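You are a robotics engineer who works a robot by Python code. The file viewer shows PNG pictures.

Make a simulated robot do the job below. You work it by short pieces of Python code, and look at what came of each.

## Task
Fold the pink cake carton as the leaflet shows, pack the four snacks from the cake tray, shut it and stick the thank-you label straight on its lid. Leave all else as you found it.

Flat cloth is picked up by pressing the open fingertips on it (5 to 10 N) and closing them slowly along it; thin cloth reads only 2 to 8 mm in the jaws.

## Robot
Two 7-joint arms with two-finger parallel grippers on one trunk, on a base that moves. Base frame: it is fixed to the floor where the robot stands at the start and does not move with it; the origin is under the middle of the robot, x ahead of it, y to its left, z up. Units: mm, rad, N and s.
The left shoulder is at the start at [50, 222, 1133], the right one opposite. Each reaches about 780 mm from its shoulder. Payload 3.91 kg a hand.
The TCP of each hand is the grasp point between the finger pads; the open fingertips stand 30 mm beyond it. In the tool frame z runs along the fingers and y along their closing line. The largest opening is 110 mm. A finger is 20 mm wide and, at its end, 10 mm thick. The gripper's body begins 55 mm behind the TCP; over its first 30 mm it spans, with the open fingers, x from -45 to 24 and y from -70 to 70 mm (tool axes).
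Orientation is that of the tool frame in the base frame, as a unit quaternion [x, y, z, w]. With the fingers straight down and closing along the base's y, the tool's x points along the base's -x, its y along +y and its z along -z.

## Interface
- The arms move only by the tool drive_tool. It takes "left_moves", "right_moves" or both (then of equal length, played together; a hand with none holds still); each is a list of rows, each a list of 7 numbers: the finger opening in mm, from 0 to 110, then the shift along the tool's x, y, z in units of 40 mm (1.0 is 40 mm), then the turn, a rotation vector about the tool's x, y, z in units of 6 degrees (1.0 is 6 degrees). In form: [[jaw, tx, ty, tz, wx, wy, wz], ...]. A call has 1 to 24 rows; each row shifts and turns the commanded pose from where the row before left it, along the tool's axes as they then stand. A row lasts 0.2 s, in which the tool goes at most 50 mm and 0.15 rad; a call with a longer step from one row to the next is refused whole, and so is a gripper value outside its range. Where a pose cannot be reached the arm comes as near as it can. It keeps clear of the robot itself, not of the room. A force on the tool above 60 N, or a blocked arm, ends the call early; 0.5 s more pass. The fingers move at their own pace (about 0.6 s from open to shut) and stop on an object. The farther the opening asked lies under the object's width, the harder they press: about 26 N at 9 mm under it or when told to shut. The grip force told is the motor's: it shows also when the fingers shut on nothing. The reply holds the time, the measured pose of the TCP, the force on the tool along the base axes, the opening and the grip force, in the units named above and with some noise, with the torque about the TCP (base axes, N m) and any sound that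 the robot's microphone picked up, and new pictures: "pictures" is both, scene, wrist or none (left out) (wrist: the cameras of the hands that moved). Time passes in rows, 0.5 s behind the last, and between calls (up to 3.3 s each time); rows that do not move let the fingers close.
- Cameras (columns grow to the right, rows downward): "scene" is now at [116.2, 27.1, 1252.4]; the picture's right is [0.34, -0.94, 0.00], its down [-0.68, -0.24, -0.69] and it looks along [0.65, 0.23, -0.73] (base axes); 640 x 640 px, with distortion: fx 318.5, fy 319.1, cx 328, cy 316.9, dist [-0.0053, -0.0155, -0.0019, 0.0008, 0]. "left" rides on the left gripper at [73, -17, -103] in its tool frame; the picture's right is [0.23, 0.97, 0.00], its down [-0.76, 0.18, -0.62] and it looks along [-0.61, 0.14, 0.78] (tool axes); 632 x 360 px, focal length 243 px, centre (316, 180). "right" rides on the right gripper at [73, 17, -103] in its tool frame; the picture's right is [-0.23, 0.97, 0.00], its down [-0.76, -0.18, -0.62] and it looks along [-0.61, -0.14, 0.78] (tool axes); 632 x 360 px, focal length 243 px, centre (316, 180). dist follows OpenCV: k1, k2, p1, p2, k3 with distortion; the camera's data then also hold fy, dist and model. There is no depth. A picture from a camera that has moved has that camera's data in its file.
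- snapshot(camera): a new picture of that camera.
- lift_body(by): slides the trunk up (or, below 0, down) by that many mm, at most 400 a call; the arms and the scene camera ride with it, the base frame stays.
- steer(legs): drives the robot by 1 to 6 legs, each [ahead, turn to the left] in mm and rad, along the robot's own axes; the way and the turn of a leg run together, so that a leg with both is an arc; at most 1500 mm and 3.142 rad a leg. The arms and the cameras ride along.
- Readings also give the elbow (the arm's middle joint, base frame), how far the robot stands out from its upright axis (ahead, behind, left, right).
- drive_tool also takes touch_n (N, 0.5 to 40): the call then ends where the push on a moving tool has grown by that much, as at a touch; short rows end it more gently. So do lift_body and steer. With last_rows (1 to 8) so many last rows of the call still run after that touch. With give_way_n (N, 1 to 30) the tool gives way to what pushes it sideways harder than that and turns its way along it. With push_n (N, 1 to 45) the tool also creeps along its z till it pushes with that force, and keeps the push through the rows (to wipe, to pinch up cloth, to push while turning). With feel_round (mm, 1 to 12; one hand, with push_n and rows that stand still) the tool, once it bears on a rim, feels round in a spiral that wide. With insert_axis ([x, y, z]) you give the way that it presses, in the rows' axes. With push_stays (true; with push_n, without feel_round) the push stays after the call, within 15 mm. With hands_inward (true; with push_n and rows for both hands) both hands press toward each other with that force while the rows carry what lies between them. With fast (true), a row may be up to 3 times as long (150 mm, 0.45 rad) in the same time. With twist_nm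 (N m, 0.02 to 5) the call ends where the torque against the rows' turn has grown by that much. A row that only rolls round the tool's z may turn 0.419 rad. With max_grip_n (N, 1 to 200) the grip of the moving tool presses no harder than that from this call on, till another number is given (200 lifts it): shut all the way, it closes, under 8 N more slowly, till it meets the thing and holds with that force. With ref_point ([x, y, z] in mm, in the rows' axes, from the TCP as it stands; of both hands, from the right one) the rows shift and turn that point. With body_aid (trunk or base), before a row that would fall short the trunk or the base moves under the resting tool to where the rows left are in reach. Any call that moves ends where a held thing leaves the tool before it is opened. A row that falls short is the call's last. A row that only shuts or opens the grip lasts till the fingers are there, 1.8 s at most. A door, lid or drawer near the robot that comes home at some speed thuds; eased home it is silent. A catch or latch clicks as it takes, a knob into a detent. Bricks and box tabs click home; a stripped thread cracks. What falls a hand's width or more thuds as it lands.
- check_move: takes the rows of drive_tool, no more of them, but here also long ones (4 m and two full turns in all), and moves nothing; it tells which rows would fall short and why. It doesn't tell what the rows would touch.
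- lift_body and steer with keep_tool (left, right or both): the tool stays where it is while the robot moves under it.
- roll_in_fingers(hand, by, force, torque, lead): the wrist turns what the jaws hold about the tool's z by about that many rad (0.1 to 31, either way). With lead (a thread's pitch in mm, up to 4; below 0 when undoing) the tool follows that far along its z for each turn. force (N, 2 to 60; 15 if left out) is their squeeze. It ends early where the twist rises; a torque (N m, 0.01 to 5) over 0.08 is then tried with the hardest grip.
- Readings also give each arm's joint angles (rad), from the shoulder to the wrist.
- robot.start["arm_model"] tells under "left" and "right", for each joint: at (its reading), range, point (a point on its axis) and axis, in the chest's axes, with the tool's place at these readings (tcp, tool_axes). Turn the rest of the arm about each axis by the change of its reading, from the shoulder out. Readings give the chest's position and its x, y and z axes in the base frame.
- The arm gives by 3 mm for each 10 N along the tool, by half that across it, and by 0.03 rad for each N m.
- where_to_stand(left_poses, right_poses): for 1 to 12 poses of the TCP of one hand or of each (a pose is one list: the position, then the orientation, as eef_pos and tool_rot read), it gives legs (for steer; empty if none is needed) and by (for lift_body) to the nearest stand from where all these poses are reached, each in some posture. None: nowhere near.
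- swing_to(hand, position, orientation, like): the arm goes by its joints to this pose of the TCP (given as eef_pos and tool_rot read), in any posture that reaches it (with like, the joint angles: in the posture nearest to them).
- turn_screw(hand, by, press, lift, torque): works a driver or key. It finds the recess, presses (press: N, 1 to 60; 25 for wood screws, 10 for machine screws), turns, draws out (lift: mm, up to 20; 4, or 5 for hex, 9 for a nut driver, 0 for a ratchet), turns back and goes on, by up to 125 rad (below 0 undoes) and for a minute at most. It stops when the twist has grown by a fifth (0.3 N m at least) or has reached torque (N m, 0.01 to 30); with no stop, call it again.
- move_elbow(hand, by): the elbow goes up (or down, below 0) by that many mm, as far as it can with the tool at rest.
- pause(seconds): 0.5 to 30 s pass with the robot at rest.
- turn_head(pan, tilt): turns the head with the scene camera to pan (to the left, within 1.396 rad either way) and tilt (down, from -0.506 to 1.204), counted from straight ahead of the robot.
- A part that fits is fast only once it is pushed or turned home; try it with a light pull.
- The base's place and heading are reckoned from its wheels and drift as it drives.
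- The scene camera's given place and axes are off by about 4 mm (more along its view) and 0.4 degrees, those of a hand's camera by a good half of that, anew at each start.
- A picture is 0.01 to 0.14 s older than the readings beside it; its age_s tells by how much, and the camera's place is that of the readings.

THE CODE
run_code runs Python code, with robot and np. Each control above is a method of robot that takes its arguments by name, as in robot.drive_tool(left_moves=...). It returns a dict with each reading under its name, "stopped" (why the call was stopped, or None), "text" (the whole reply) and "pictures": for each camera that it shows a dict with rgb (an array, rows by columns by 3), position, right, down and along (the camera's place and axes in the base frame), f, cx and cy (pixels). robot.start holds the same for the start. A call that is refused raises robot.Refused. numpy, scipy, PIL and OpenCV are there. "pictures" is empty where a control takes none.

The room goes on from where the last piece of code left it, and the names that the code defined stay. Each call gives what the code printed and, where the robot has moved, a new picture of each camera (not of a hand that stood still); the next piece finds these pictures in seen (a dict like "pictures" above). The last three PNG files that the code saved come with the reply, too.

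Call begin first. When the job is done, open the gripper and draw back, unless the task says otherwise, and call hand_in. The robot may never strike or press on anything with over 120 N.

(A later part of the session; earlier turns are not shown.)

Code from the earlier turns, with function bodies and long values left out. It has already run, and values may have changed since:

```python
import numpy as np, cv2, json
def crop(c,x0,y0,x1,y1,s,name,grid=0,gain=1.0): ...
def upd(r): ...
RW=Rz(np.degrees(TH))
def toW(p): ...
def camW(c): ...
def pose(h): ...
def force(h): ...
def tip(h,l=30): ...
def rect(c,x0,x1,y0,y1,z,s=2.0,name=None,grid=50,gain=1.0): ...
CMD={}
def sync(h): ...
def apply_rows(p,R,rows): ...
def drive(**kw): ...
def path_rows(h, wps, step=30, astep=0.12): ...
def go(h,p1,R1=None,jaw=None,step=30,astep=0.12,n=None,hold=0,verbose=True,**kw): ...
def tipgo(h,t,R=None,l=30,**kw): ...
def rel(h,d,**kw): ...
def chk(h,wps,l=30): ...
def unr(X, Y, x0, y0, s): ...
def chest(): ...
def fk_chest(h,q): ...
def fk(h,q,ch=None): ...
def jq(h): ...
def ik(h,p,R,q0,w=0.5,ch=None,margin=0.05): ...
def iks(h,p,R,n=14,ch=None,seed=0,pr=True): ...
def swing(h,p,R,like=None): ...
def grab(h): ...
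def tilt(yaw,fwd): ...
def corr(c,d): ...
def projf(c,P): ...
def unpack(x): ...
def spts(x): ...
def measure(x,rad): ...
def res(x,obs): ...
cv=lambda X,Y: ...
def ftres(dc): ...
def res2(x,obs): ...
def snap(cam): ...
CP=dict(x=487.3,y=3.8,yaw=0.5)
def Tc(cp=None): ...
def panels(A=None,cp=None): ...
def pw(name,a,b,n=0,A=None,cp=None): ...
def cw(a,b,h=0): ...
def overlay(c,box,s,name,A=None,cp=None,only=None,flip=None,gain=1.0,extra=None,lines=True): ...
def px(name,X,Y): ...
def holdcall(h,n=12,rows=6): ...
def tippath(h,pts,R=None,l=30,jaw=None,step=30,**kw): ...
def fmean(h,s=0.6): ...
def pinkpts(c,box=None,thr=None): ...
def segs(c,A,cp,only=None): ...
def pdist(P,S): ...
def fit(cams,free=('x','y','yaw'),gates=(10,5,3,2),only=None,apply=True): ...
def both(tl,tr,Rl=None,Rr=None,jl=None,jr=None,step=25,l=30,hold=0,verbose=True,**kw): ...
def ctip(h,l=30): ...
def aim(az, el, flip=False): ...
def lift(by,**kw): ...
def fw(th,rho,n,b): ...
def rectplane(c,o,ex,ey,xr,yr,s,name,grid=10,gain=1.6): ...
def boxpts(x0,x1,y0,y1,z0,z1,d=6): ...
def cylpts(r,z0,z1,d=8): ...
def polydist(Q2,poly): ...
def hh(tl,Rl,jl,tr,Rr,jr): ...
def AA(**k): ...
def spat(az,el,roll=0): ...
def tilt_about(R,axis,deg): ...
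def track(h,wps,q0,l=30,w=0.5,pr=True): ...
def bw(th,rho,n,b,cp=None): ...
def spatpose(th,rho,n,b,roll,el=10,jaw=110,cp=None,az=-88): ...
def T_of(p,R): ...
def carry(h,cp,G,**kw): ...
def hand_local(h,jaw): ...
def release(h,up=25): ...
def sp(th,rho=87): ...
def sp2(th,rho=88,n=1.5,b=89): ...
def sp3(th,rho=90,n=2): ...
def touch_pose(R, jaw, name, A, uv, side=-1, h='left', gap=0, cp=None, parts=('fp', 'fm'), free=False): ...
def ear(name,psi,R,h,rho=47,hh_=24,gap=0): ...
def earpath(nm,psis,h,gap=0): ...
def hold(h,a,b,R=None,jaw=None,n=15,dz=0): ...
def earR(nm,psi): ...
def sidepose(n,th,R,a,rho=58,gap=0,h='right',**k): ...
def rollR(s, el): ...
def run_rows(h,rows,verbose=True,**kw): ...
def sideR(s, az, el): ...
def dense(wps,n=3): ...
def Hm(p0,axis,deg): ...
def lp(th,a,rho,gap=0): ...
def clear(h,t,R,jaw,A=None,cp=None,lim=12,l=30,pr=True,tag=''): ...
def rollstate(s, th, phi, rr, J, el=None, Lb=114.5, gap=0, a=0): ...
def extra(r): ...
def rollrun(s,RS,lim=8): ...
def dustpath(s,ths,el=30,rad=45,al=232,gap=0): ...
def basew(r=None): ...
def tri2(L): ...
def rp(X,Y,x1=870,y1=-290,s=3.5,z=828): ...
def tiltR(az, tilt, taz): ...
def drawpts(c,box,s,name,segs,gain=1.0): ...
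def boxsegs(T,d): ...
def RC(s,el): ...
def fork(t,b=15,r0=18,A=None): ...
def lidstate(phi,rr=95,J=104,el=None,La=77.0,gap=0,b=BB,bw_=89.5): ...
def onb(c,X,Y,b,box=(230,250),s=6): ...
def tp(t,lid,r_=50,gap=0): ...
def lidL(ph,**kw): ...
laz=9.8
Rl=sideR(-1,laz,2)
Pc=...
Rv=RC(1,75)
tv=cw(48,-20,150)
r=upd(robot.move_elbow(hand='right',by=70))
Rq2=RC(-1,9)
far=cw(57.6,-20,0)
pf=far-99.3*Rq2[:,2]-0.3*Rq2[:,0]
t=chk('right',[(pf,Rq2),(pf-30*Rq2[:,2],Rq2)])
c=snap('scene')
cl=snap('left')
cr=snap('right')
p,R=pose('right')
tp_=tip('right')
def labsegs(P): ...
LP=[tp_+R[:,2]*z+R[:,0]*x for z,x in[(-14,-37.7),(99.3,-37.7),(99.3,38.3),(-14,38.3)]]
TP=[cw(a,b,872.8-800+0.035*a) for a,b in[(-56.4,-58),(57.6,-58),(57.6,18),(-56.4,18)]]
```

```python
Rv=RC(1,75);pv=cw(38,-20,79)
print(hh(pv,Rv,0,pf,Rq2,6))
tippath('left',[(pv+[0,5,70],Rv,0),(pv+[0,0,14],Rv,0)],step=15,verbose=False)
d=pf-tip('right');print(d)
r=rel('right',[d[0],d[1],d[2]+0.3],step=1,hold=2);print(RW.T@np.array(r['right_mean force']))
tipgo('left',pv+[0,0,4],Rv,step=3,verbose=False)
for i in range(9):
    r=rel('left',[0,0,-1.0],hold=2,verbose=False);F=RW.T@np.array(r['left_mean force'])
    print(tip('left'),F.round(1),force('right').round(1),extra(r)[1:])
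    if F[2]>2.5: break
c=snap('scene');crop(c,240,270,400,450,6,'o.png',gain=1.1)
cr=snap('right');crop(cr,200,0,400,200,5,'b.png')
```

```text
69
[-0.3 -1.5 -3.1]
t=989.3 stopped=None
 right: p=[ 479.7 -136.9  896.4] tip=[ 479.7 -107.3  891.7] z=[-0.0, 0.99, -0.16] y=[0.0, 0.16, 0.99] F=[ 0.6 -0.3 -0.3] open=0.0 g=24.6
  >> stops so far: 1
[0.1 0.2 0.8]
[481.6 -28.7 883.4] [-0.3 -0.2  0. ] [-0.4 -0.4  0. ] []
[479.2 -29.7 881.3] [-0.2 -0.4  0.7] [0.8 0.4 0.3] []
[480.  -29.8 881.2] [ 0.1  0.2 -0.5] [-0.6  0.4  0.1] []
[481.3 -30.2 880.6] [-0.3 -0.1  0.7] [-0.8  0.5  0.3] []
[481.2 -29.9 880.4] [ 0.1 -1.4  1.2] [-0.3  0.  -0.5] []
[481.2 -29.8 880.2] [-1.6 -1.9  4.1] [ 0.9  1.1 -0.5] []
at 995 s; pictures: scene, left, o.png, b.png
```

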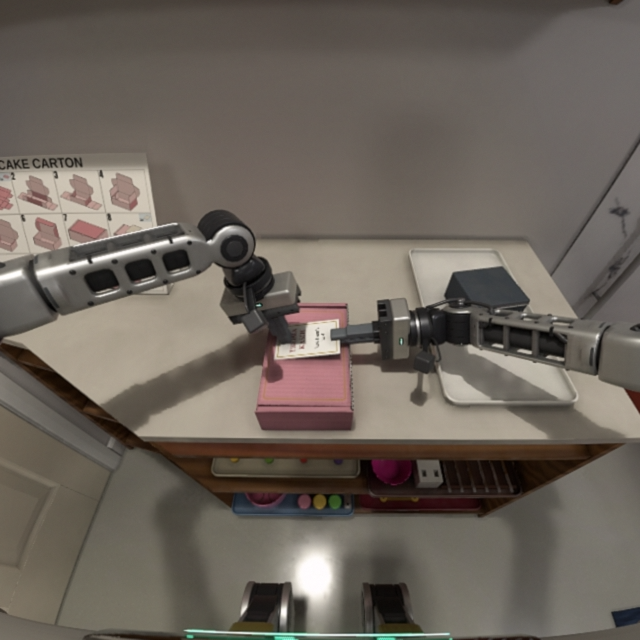

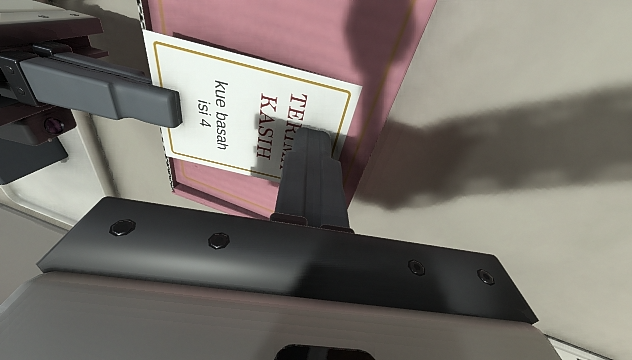

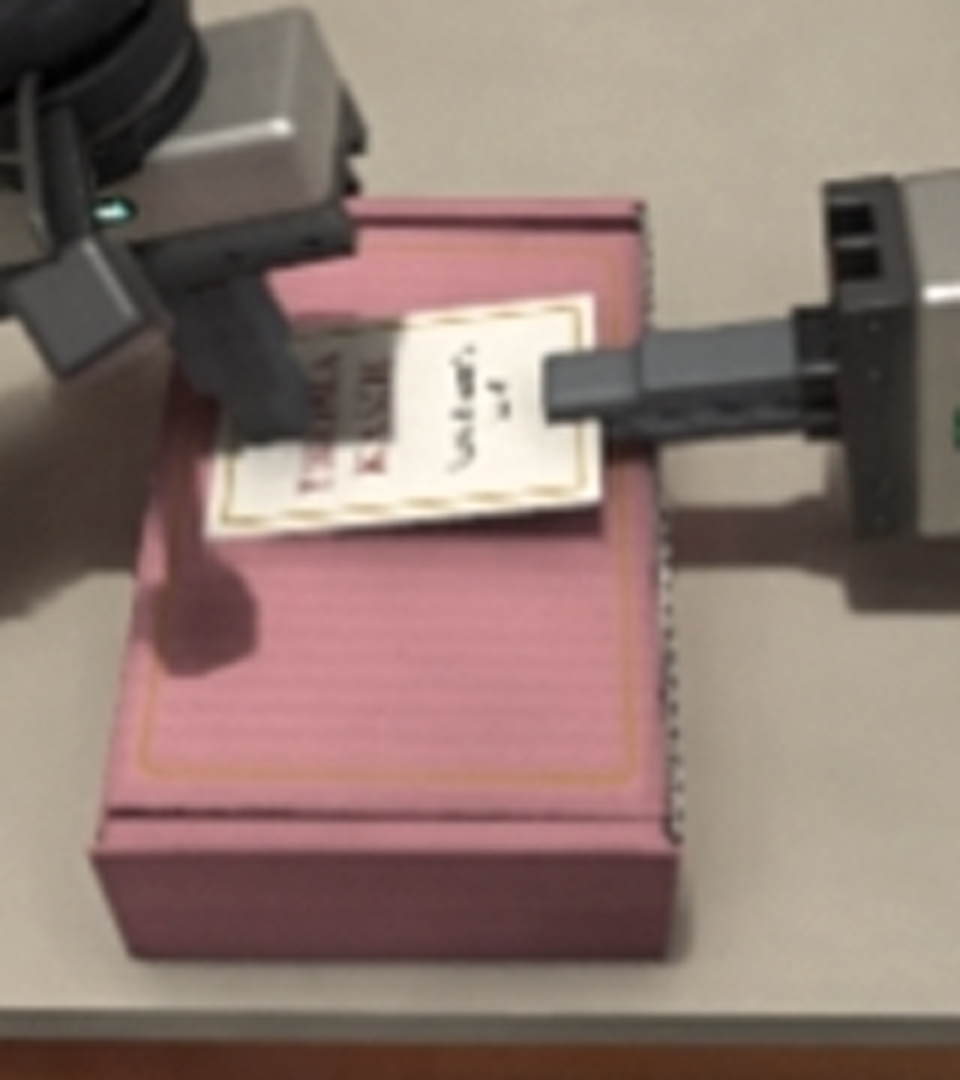

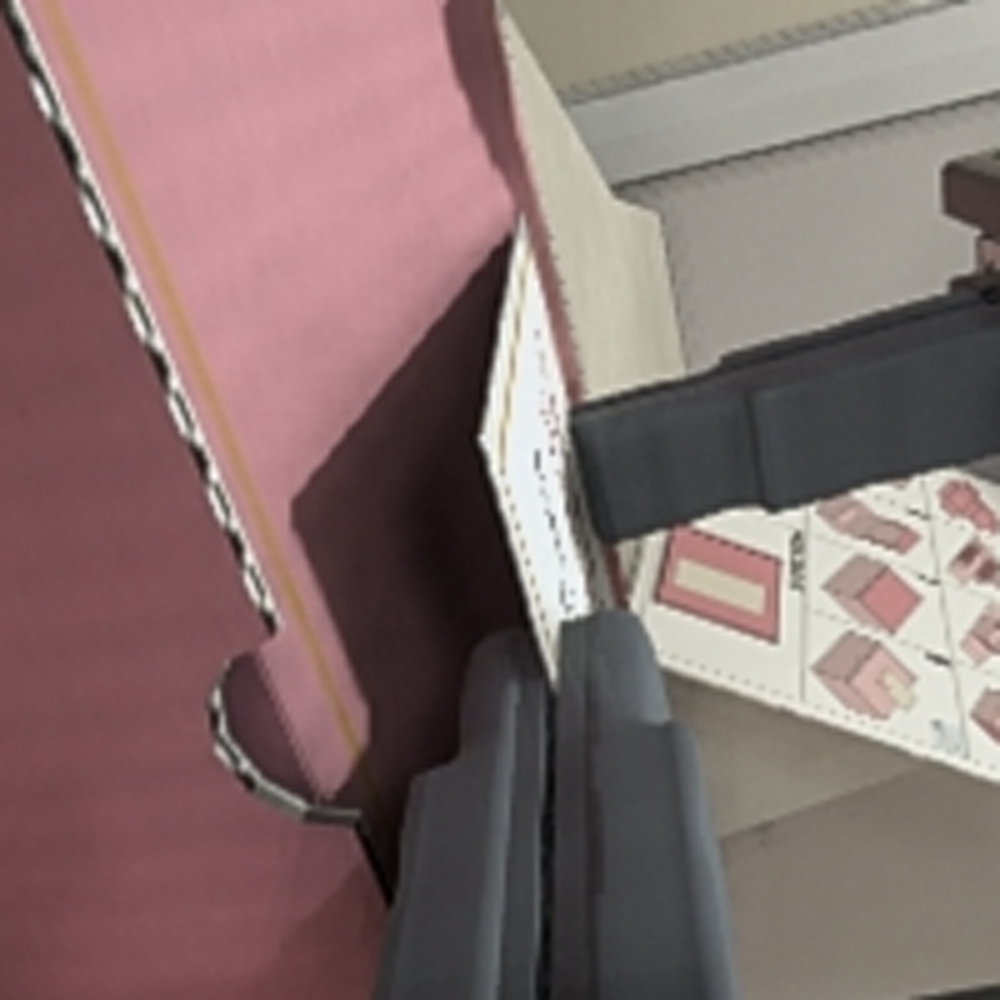

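```python
r=rel('right',[0,0,0],jaw=5,hold=3);print(force('left'))
z=CMD['right'][1][:,2]
r=rel('right',-10*z,step=2);print(force('left'))
r=rel('right',-12*z,step=2,hold=2);print(force('left'))
c=snap('scene');crop(c,240,270,400,450,6,'o.png',gain=1.1)
cl=snap('left');rect(cl,400,590,-150,20,873.5,5,'b.png',grid=20)
```

```text
t=995.9 stopped=None
 right: p=[ 479.6 -136.9  896.5] tip=[ 479.4 -107.3  891.8] z=[-0.01, 0.99, -0.16] y=[-0.0, 0.16, 0.99] F=[ 0.3 -0.4 -0.8] open=4.2 g=0.5
  >> stops so far: 1
[-0.1 -1.2  3.8]
t=997.3 stopped=None
 right: p=[ 479.7 -147.1  897.6] tip=[ 479.5 -117.4  892.9] z=[-0.01, 0.99, -0.16] y=[-0.0, 0.16, 0.99] F=[ 1.   0.2 -0.8] open=4.2 g=0.0
  >> stops so far: 1
[-0.2  0.6  3.3]
t=999.2 stopped=None
 right: p=[ 480.2 -160.2  899. ] tip=[ 480.  -130.5  894.3] z=[-0.01, 0.99, -0.16] y=[-0.0, 0.16, 0.99] F=[ 0.3 -0.  -0.6] open=4.1 g=0.0
  >> stops so far: 1
[0.  0.1 0.6]
at 999 s; pictures: scene, right, o.png, b.png
```

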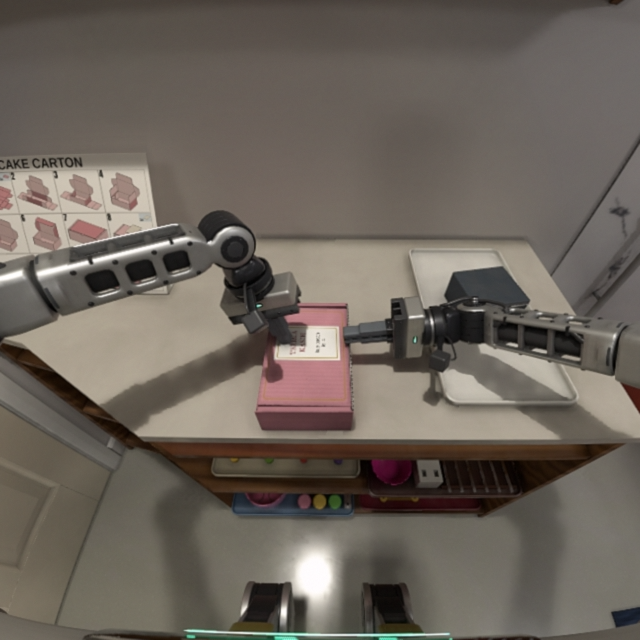

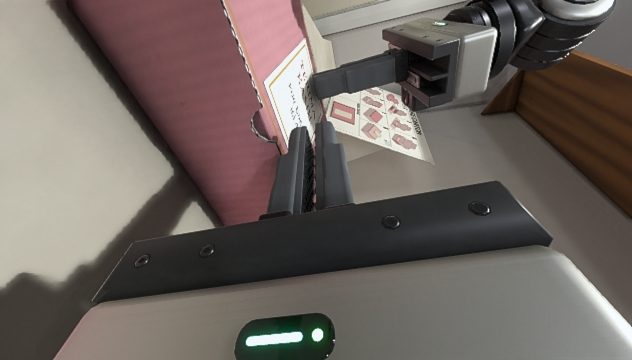

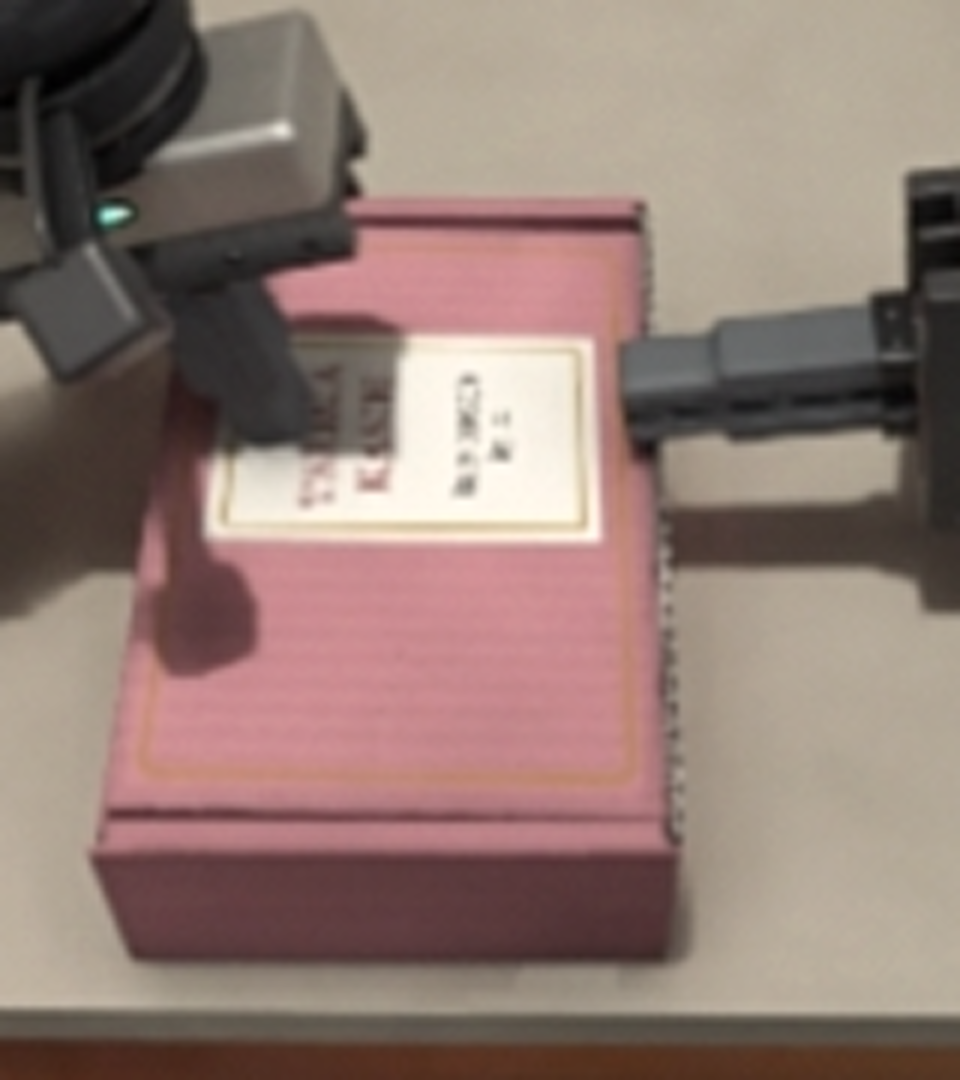

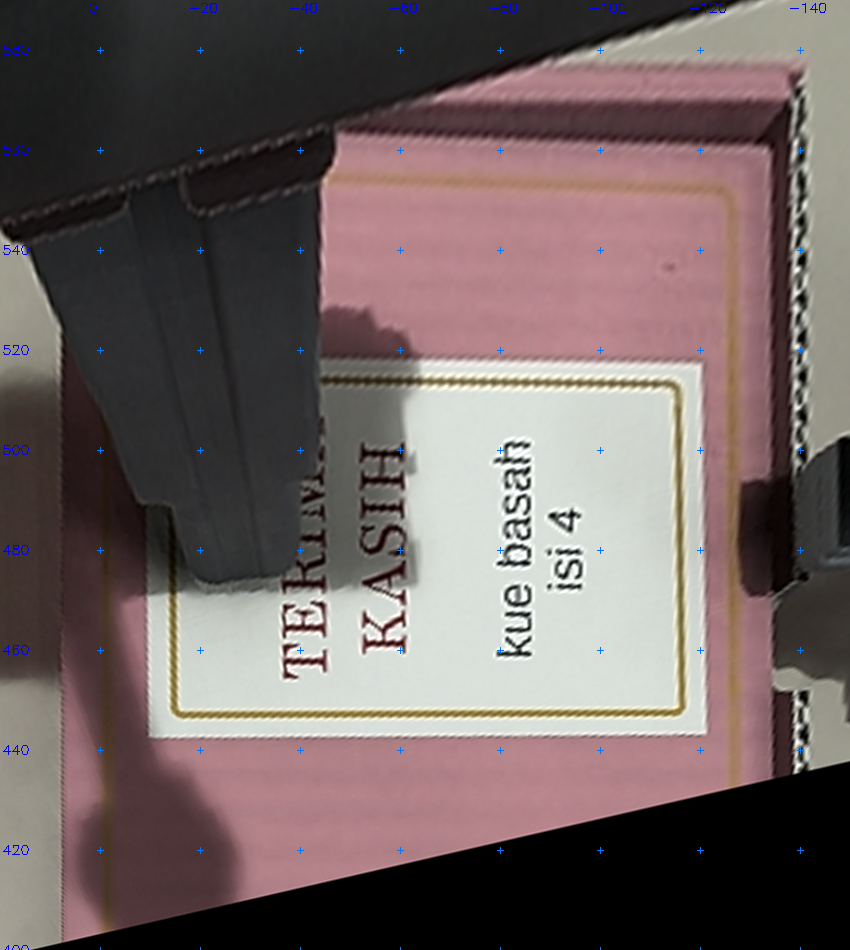

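```python
print(tip('left'), tip('right'), force('left'), force('right'))
```

```text
[482.  -28.4 878.4] [ 480.  -130.5  894.3] [0.  0.1 0.6] [ 0.3 -0.  -0.6]
at 999 s; pictures: none, as the robot has not moved
```

```python
sync('right'); sync('left')
r=tipgo('right',[478,-160,915],step=15)
r=tipgo('right',[440,-260,980],step=25)
r=rel('left',[0,0,15],step=10)
print(tip('left'),tip('right'))
```

```text
t=1000.2 stopped=None
 right: p=[ 479.2 -187.5  919. ] tip=[ 479.  -157.8  914.3] z=[-0.01, 0.99, -0.16] y=[-0.0, 0.16, 0.99] F=[-0.6 -0.1 -0.5] open=4.1 g=0.2
  >> stops so far: 1
t=1001.8 stopped=None
 right: p=[ 440.6 -289.1  983.3] tip=[ 440.4 -259.4  978.6] z=[-0.01, 0.99, -0.16] y=[-0.0, 0.16, 0.99] F=[-0.2  0.2 -0.2] open=4.1 g=0.0
  >> stops so far: 1
t=1002.7 stopped=None
 left: p=[481.3 -21.4 921.4] tip=[481.2 -29.3 892.5] z=[-0.0, -0.26, -0.96] y=[-0.0, 0.96, -0.26] F=[-1.2  1.4  0.9] open=0.0 g=20.4
  >> stops so far: 1
[481.2 -29.3 892.5] [ 440.5 -259.4  978.1]
at 1003 s; pictures: scene, right, left
```

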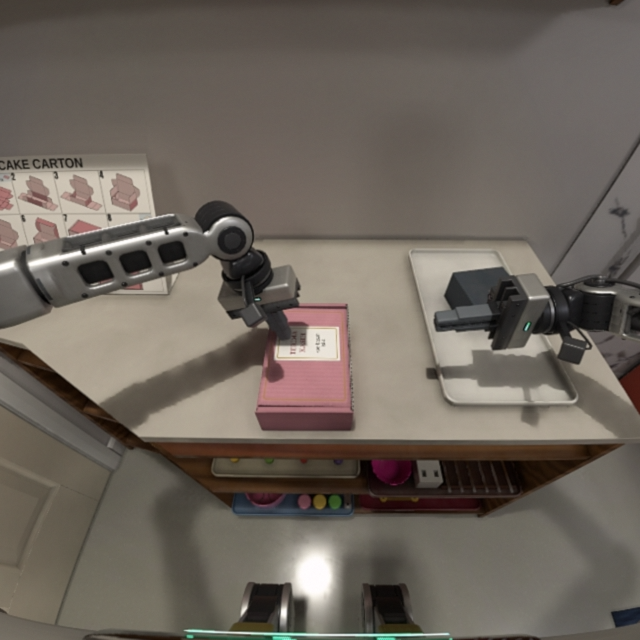

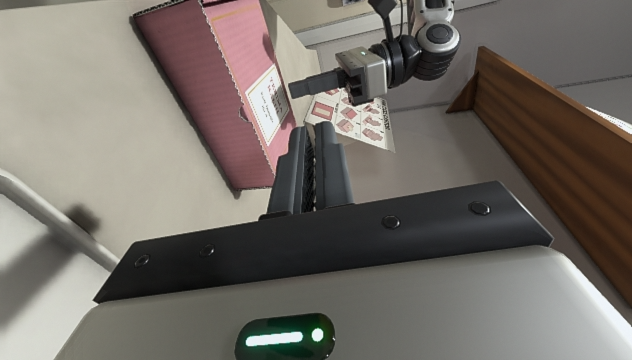

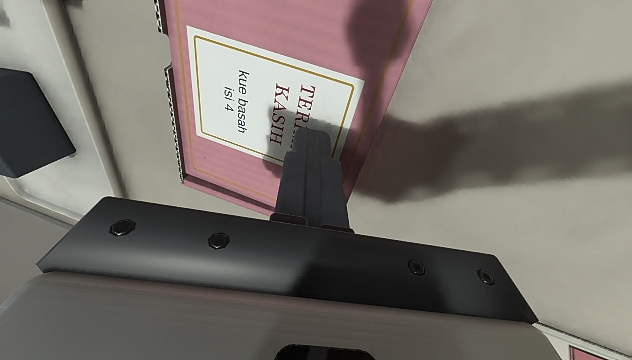

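```python
Rv=RC(1,88)
c0=cw(0,-20,0); print(c0)
print(chk('left',[(np.array([c0[0],c0[1],890]),Rv),(np.array([c0[0],c0[1]-42,876]),Rv)]))
r=tipgo('left',[c0[0],c0[1],890],Rv,step=15)
r=tipgo('left',[c0[0],c0[1],880],Rv,step=5,hold=2)
print(tip('left'), RW.T@np.array(r['left_mean force']))
```

```text
[480.5 -66.2 800. ]
every row is in reach
every row is in reach
t=1003.7 stopped=None
 left: p=[480.2 -66.3 920.4] tip=[480.2 -67.3 890.4] z=[0.0, -0.03, -1.0] y=[0.0, 1.0, -0.03] F=[ 0.9 -0.3  0.5] open=0.0 g=20.6
  >> stops so far: 1
t=1004.7 stopped=None
 left: p=[479.9 -66.5 909.8] tip=[479.9 -67.5 879.8] z=[0.0, -0.03, -1.0] y=[0.0, 1.0, -0.03] F=[-0.3  0.4 -0.1] open=0.0 g=19.8
  >> stops so far: 1
[479.9 -67.5 879.8] [ 0.1  0.4 -0.2]
at 1005 s; pictures: scene, left
```

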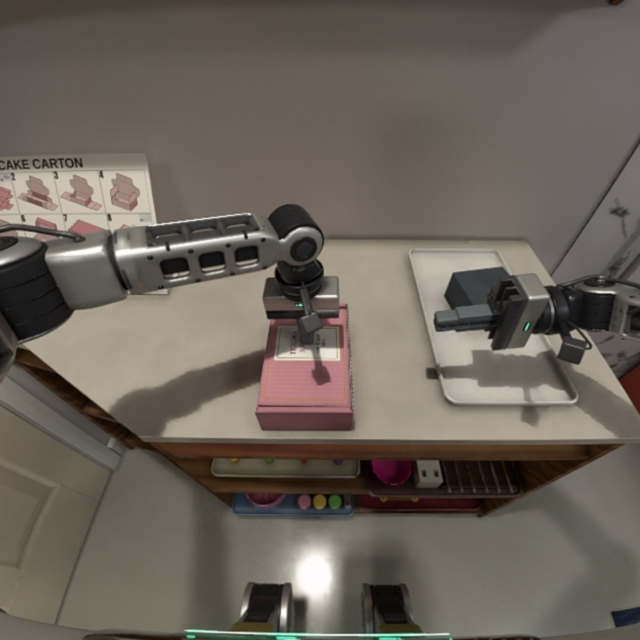

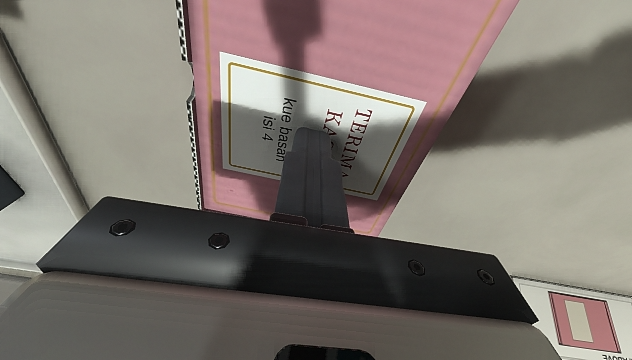

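```python
def mf(r,h='left'): return RW.T@np.array(r[h+'_mean force'])
def press(x,y,z0,target=9,zmin=862,dwell=6):
    z=z0; log=[]
    while z>zmin:
        r=tipgo('left',[x,y,z],Rv,step=3,hold=2,verbose=False)
        F=mf(r); log.append((round(z,1),round(float(tip('left')[2]),1),np.round(F,1).tolist()))
        if F[2]>=target: break
        z-= 1.5 if F[2]<target-4 else 0.8
    r=run_rows('left',[[0.,0,0,0,0,0,0]]*dwell,verbose=False)
    print(log, 'end',np.round(mf(r),1), extra(r))
    return r
r=press(c0[0],c0[1],876)
```

```text
[(876, 875.1, [0.2, 0.0, -0.0]), (874.5, 873.6, [-0.3, 0.7, 1.2]), (873.0, 873.3, [-0.4, 0.9, 4.1]), (871.5, 873.3, [-0.4, 1.4, 6.3]), (870.7, 873.2, [-1.3, 1.9, 8.0]), (869.9, 873.2, [-1.5, 1.6, 8.8]), (869.1, 873.1, [-2.1, 1.3, 11.9])] end [-1.2  0.6 11.9] ['stops so far: 1']
at 1011 s; pictures: scene, left
```

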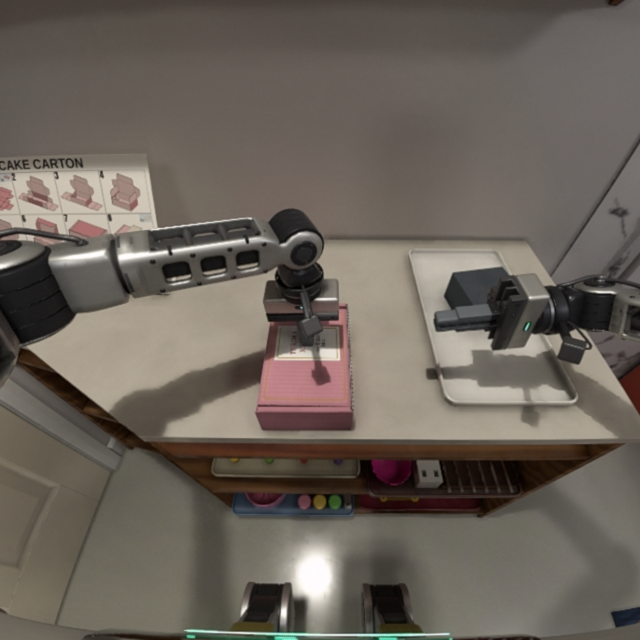

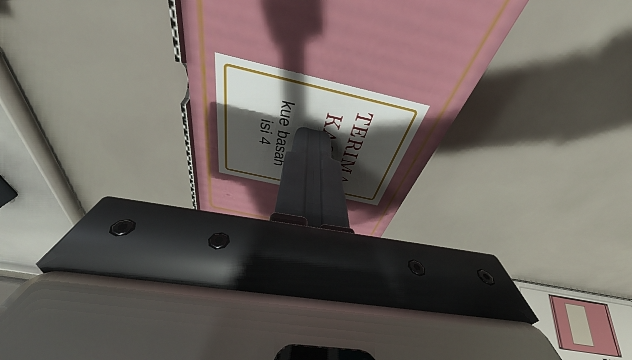

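```python
for (a,b) in [(38,-20+24),(38,-20-24),(-38,-20-24),(-38,-20+24)]:
    p=tip('left'); x,y,_=cw(a,b,0)
    t0=CMD['left'][0]+CMD['left'][1][:,2]*30
    tipgo('left',[t0[0],t0[1],884],Rv,step=8,verbose=False)
    tipgo('left',[x,y,884],Rv,step=20,verbose=False)
    zs=873.7+0.035*a
    r=press(x,y,zs+1.0,target=8)
t0=CMD['left'][0]+CMD['left'][1][:,2]*30
tipgo('left',[t0[0],t0[1],890],Rv,step=8)
```

```text
[(876.0, 875.8, [-0.3, 0.1, 0.6]), (874.5, 875.4, [0.3, -0.3, 1.7]), (873.0, 876.6, [-2.7, 0.4, 6.9]), (872.2, 876.5, [-2.7, 1.4, 9.4])] end [-3.1  1.2  8.9] ['stops so far: 1']
[(876.0, 874.3, [0.2, 0.3, 0.8]), (874.5, 874.2, [0.1, -1.6, 1.4]), (873.0, 873.9, [0.3, -2.1, 4.4]), (872.2, 873.8, [-0.4, -1.8, 6.1]), (871.4, 873.8, [-0.5, -2.1, 5.9]), (870.6, 876.6, [-0.3, -1.6, 8.3])] end [-0.5 -2.   7.9] ['stops so far: 1']
[(873.4, 874.2, [-0.0, 0.0, 1.6]), (871.9, 874.2, [0.3, -1.8, 2.1]), (870.4, 873.9, [-2.3, -1.9, 5.7]), (869.6, 873.8, [-0.3, -1.7, 8.2])] end [-0.5 -1.9  8.1] ['stops so far: 1']
[(873.4, 873.3, [-0.5, 0.1, -0.2]), (871.9, 872.8, [-1.1, 1.8, 3.6]), (870.4, 873.5, [-1.2, 1.9, 6.4]), (869.6, 873.5, [-1.8, 3.0, 8.3])] end [-1.2  3.1  8.4] ['stops so far: 1']
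t=1039.7 stopped=None
 left: p=[ 457.2 -102.9  920.4] tip=[ 457.2 -104.   890.4] z=[0.0, -0.04, -1.0] y=[0.0, 1.0, -0.04] F=[ 0.7  0.2 -0.1] open=0.0 g=20.9
  >> stops so far: 1
at 1040 s; pictures: scene, left
```

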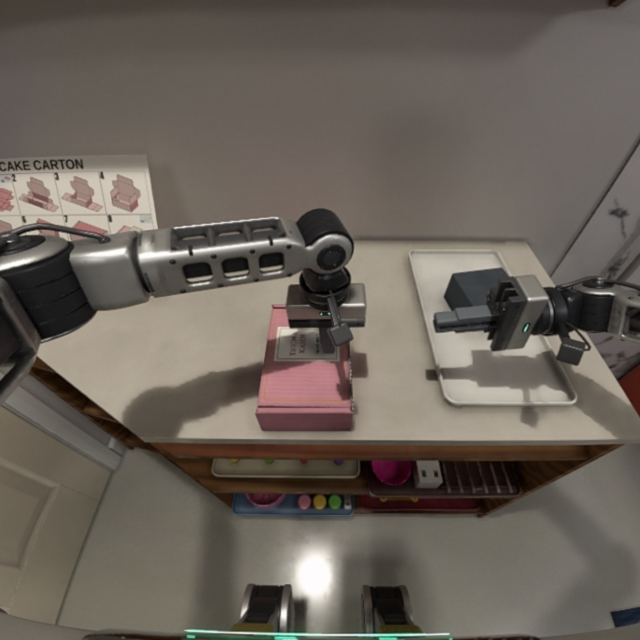

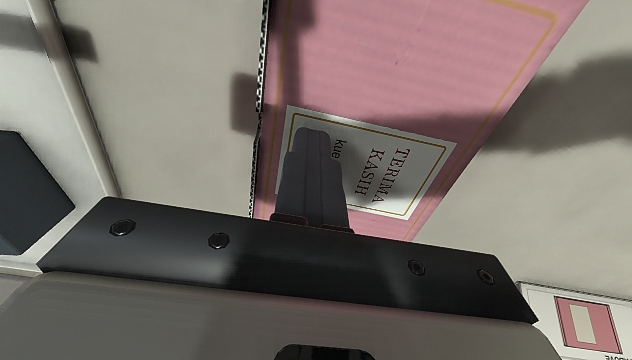

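```python
r=tipgo('left',[457,-100,930],Rv,step=15,verbose=False)
r=tipgo('left',[490,-40,990],Rv,step=25,jaw=100,hold=3)
c=snap('left')
rect(c,330,590,-170,40,873,s=3,name='lid.png',grid=50)
crop(c,0,0,632,360,2,'left2.png')
```

```text
t=1042.3 stopped=None
 left: p=[ 491.7  -39.8 1020.6] tip=[491.7 -40.8 990.6] z=[0.0, -0.03, -1.0] y=[-0.0, 1.0, -0.03] F=[ 0.6 -0.7  0.3] open=99.9 g=0.0
  >> stops so far: 1
at 1042 s; pictures: scene, left, lid.png, left2.png
```

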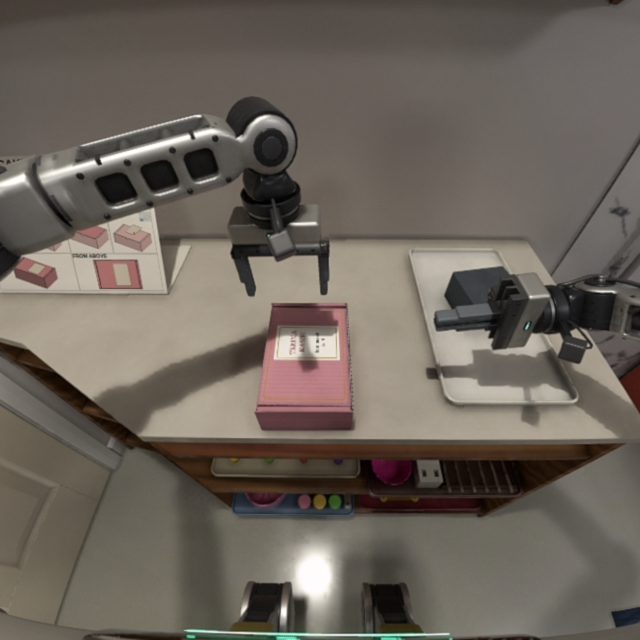

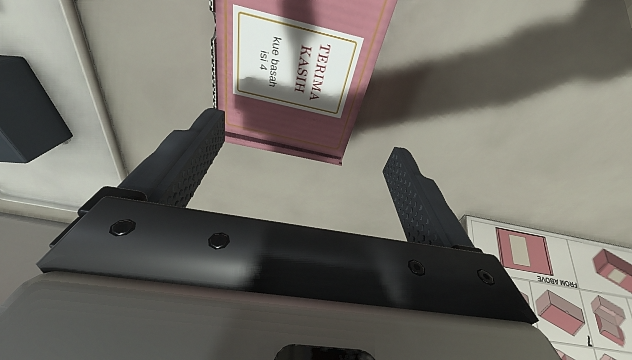

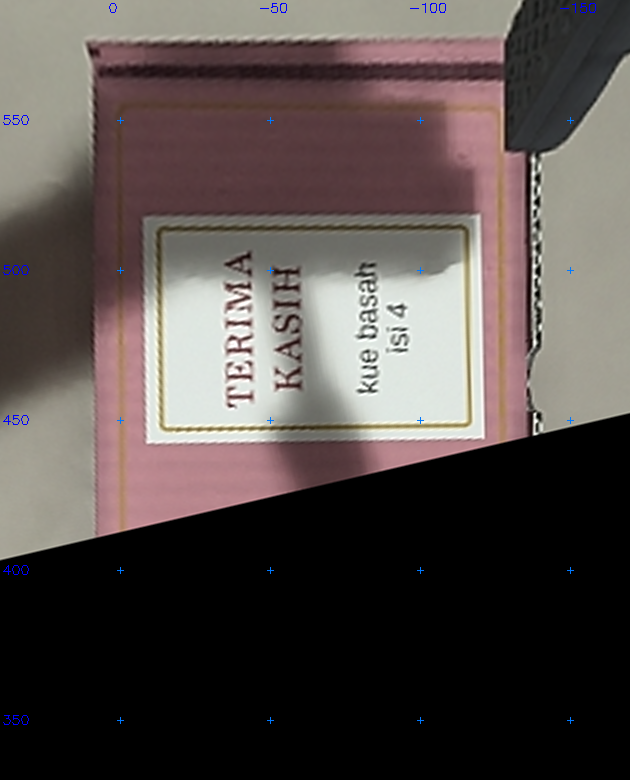

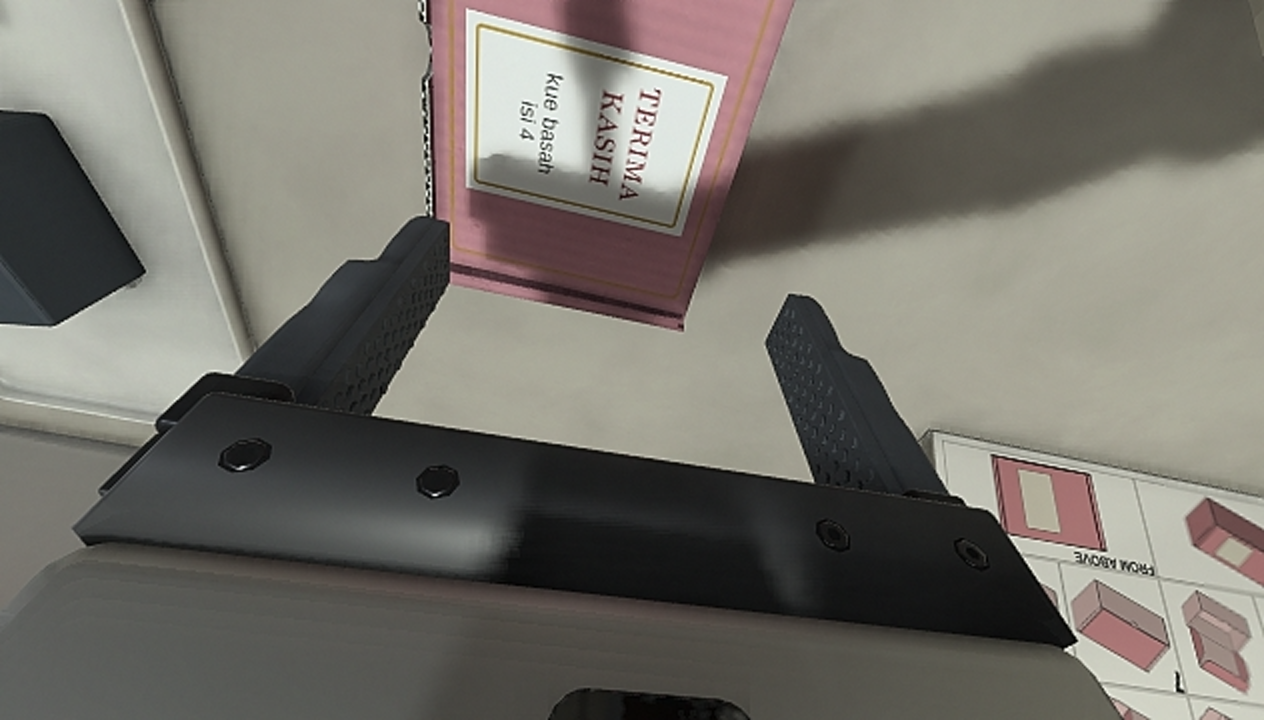

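```python
print(chk('left',[(np.array([400,200,1010.]),RC(1,70))]))
print(chk('right',[(np.array([400,-330,1020.]),RC(-1,30))]))
r=tipgo('left',[400,200,1010],RC(1,70),step=30,jaw=100)
r=tipgo('right',[400,-330,1020],RC(-1,30),step=30,jaw=100,hold=3)
r=robot.pause(seconds=5)
c=snap('scene')
crop(c,220,270,400,450,5,'box.png')
crop(c,0,140,200,310,5,'leaf.png')
```

```text
every row is in reach
every row is in reach
every row is in reach
every row is in reach
t=1044.6 stopped=None
 left: p=[ 400.5  210.1 1038.7] tip=[ 400.6  200.  1010.5] z=[0.01, -0.34, -0.94] y=[0.0, 0.94, -0.34] F=[-0.   0.7 -0.4] open=99.9 g=0.0
  >> stops so far: 1
t=1046.6 stopped=None
 right: p=[ 399.7 -355.7 1035.2] tip=[ 399.7 -329.7 1020.3] z=[-0.0, 0.87, -0.5] y=[0.0, 0.5, 0.87] F=[ 0.3 -0.6  0.3] open=99.6 g=0.0
  >> stops so far: 1
at 1052 s; pictures: scene, right, left, box.png, leaf.png
```

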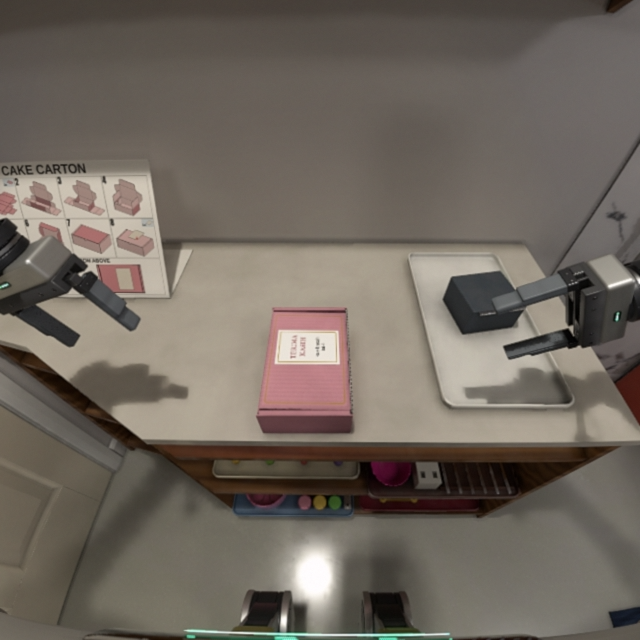

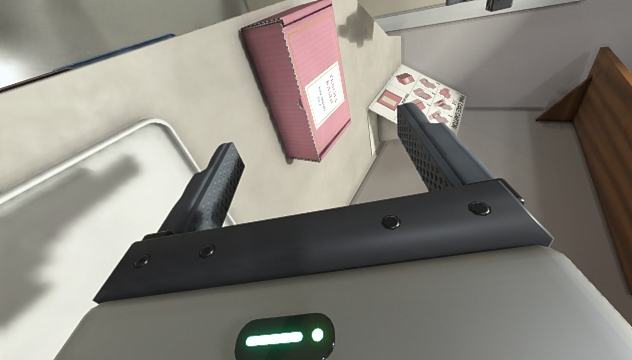

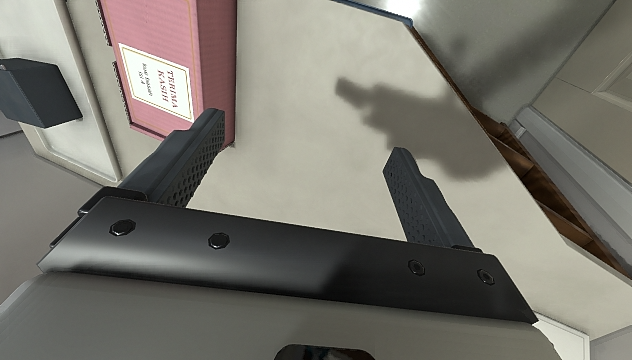

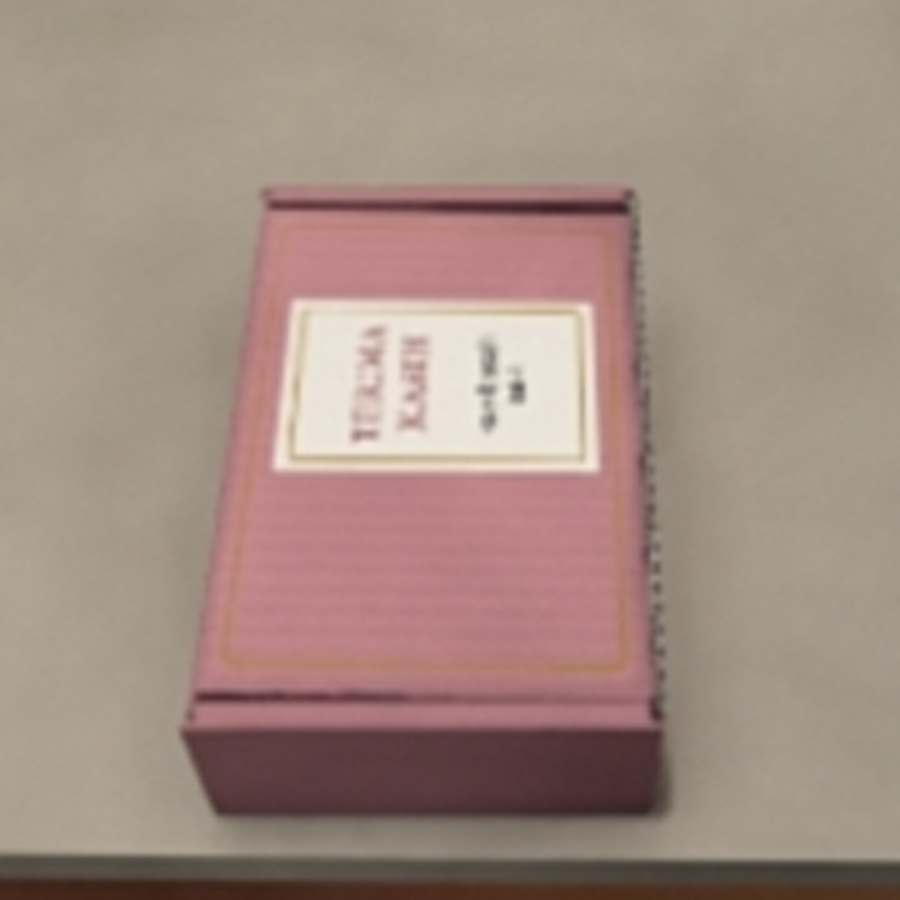

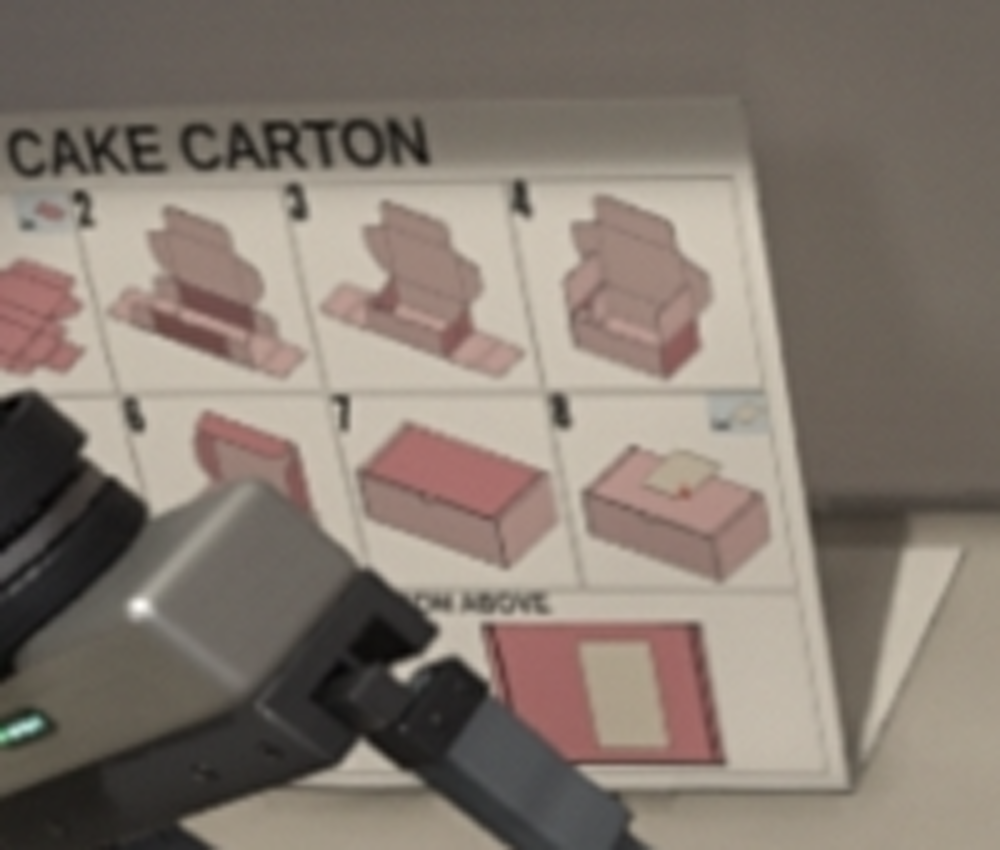

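Request:
hand_in()

```text
Handed in.
```

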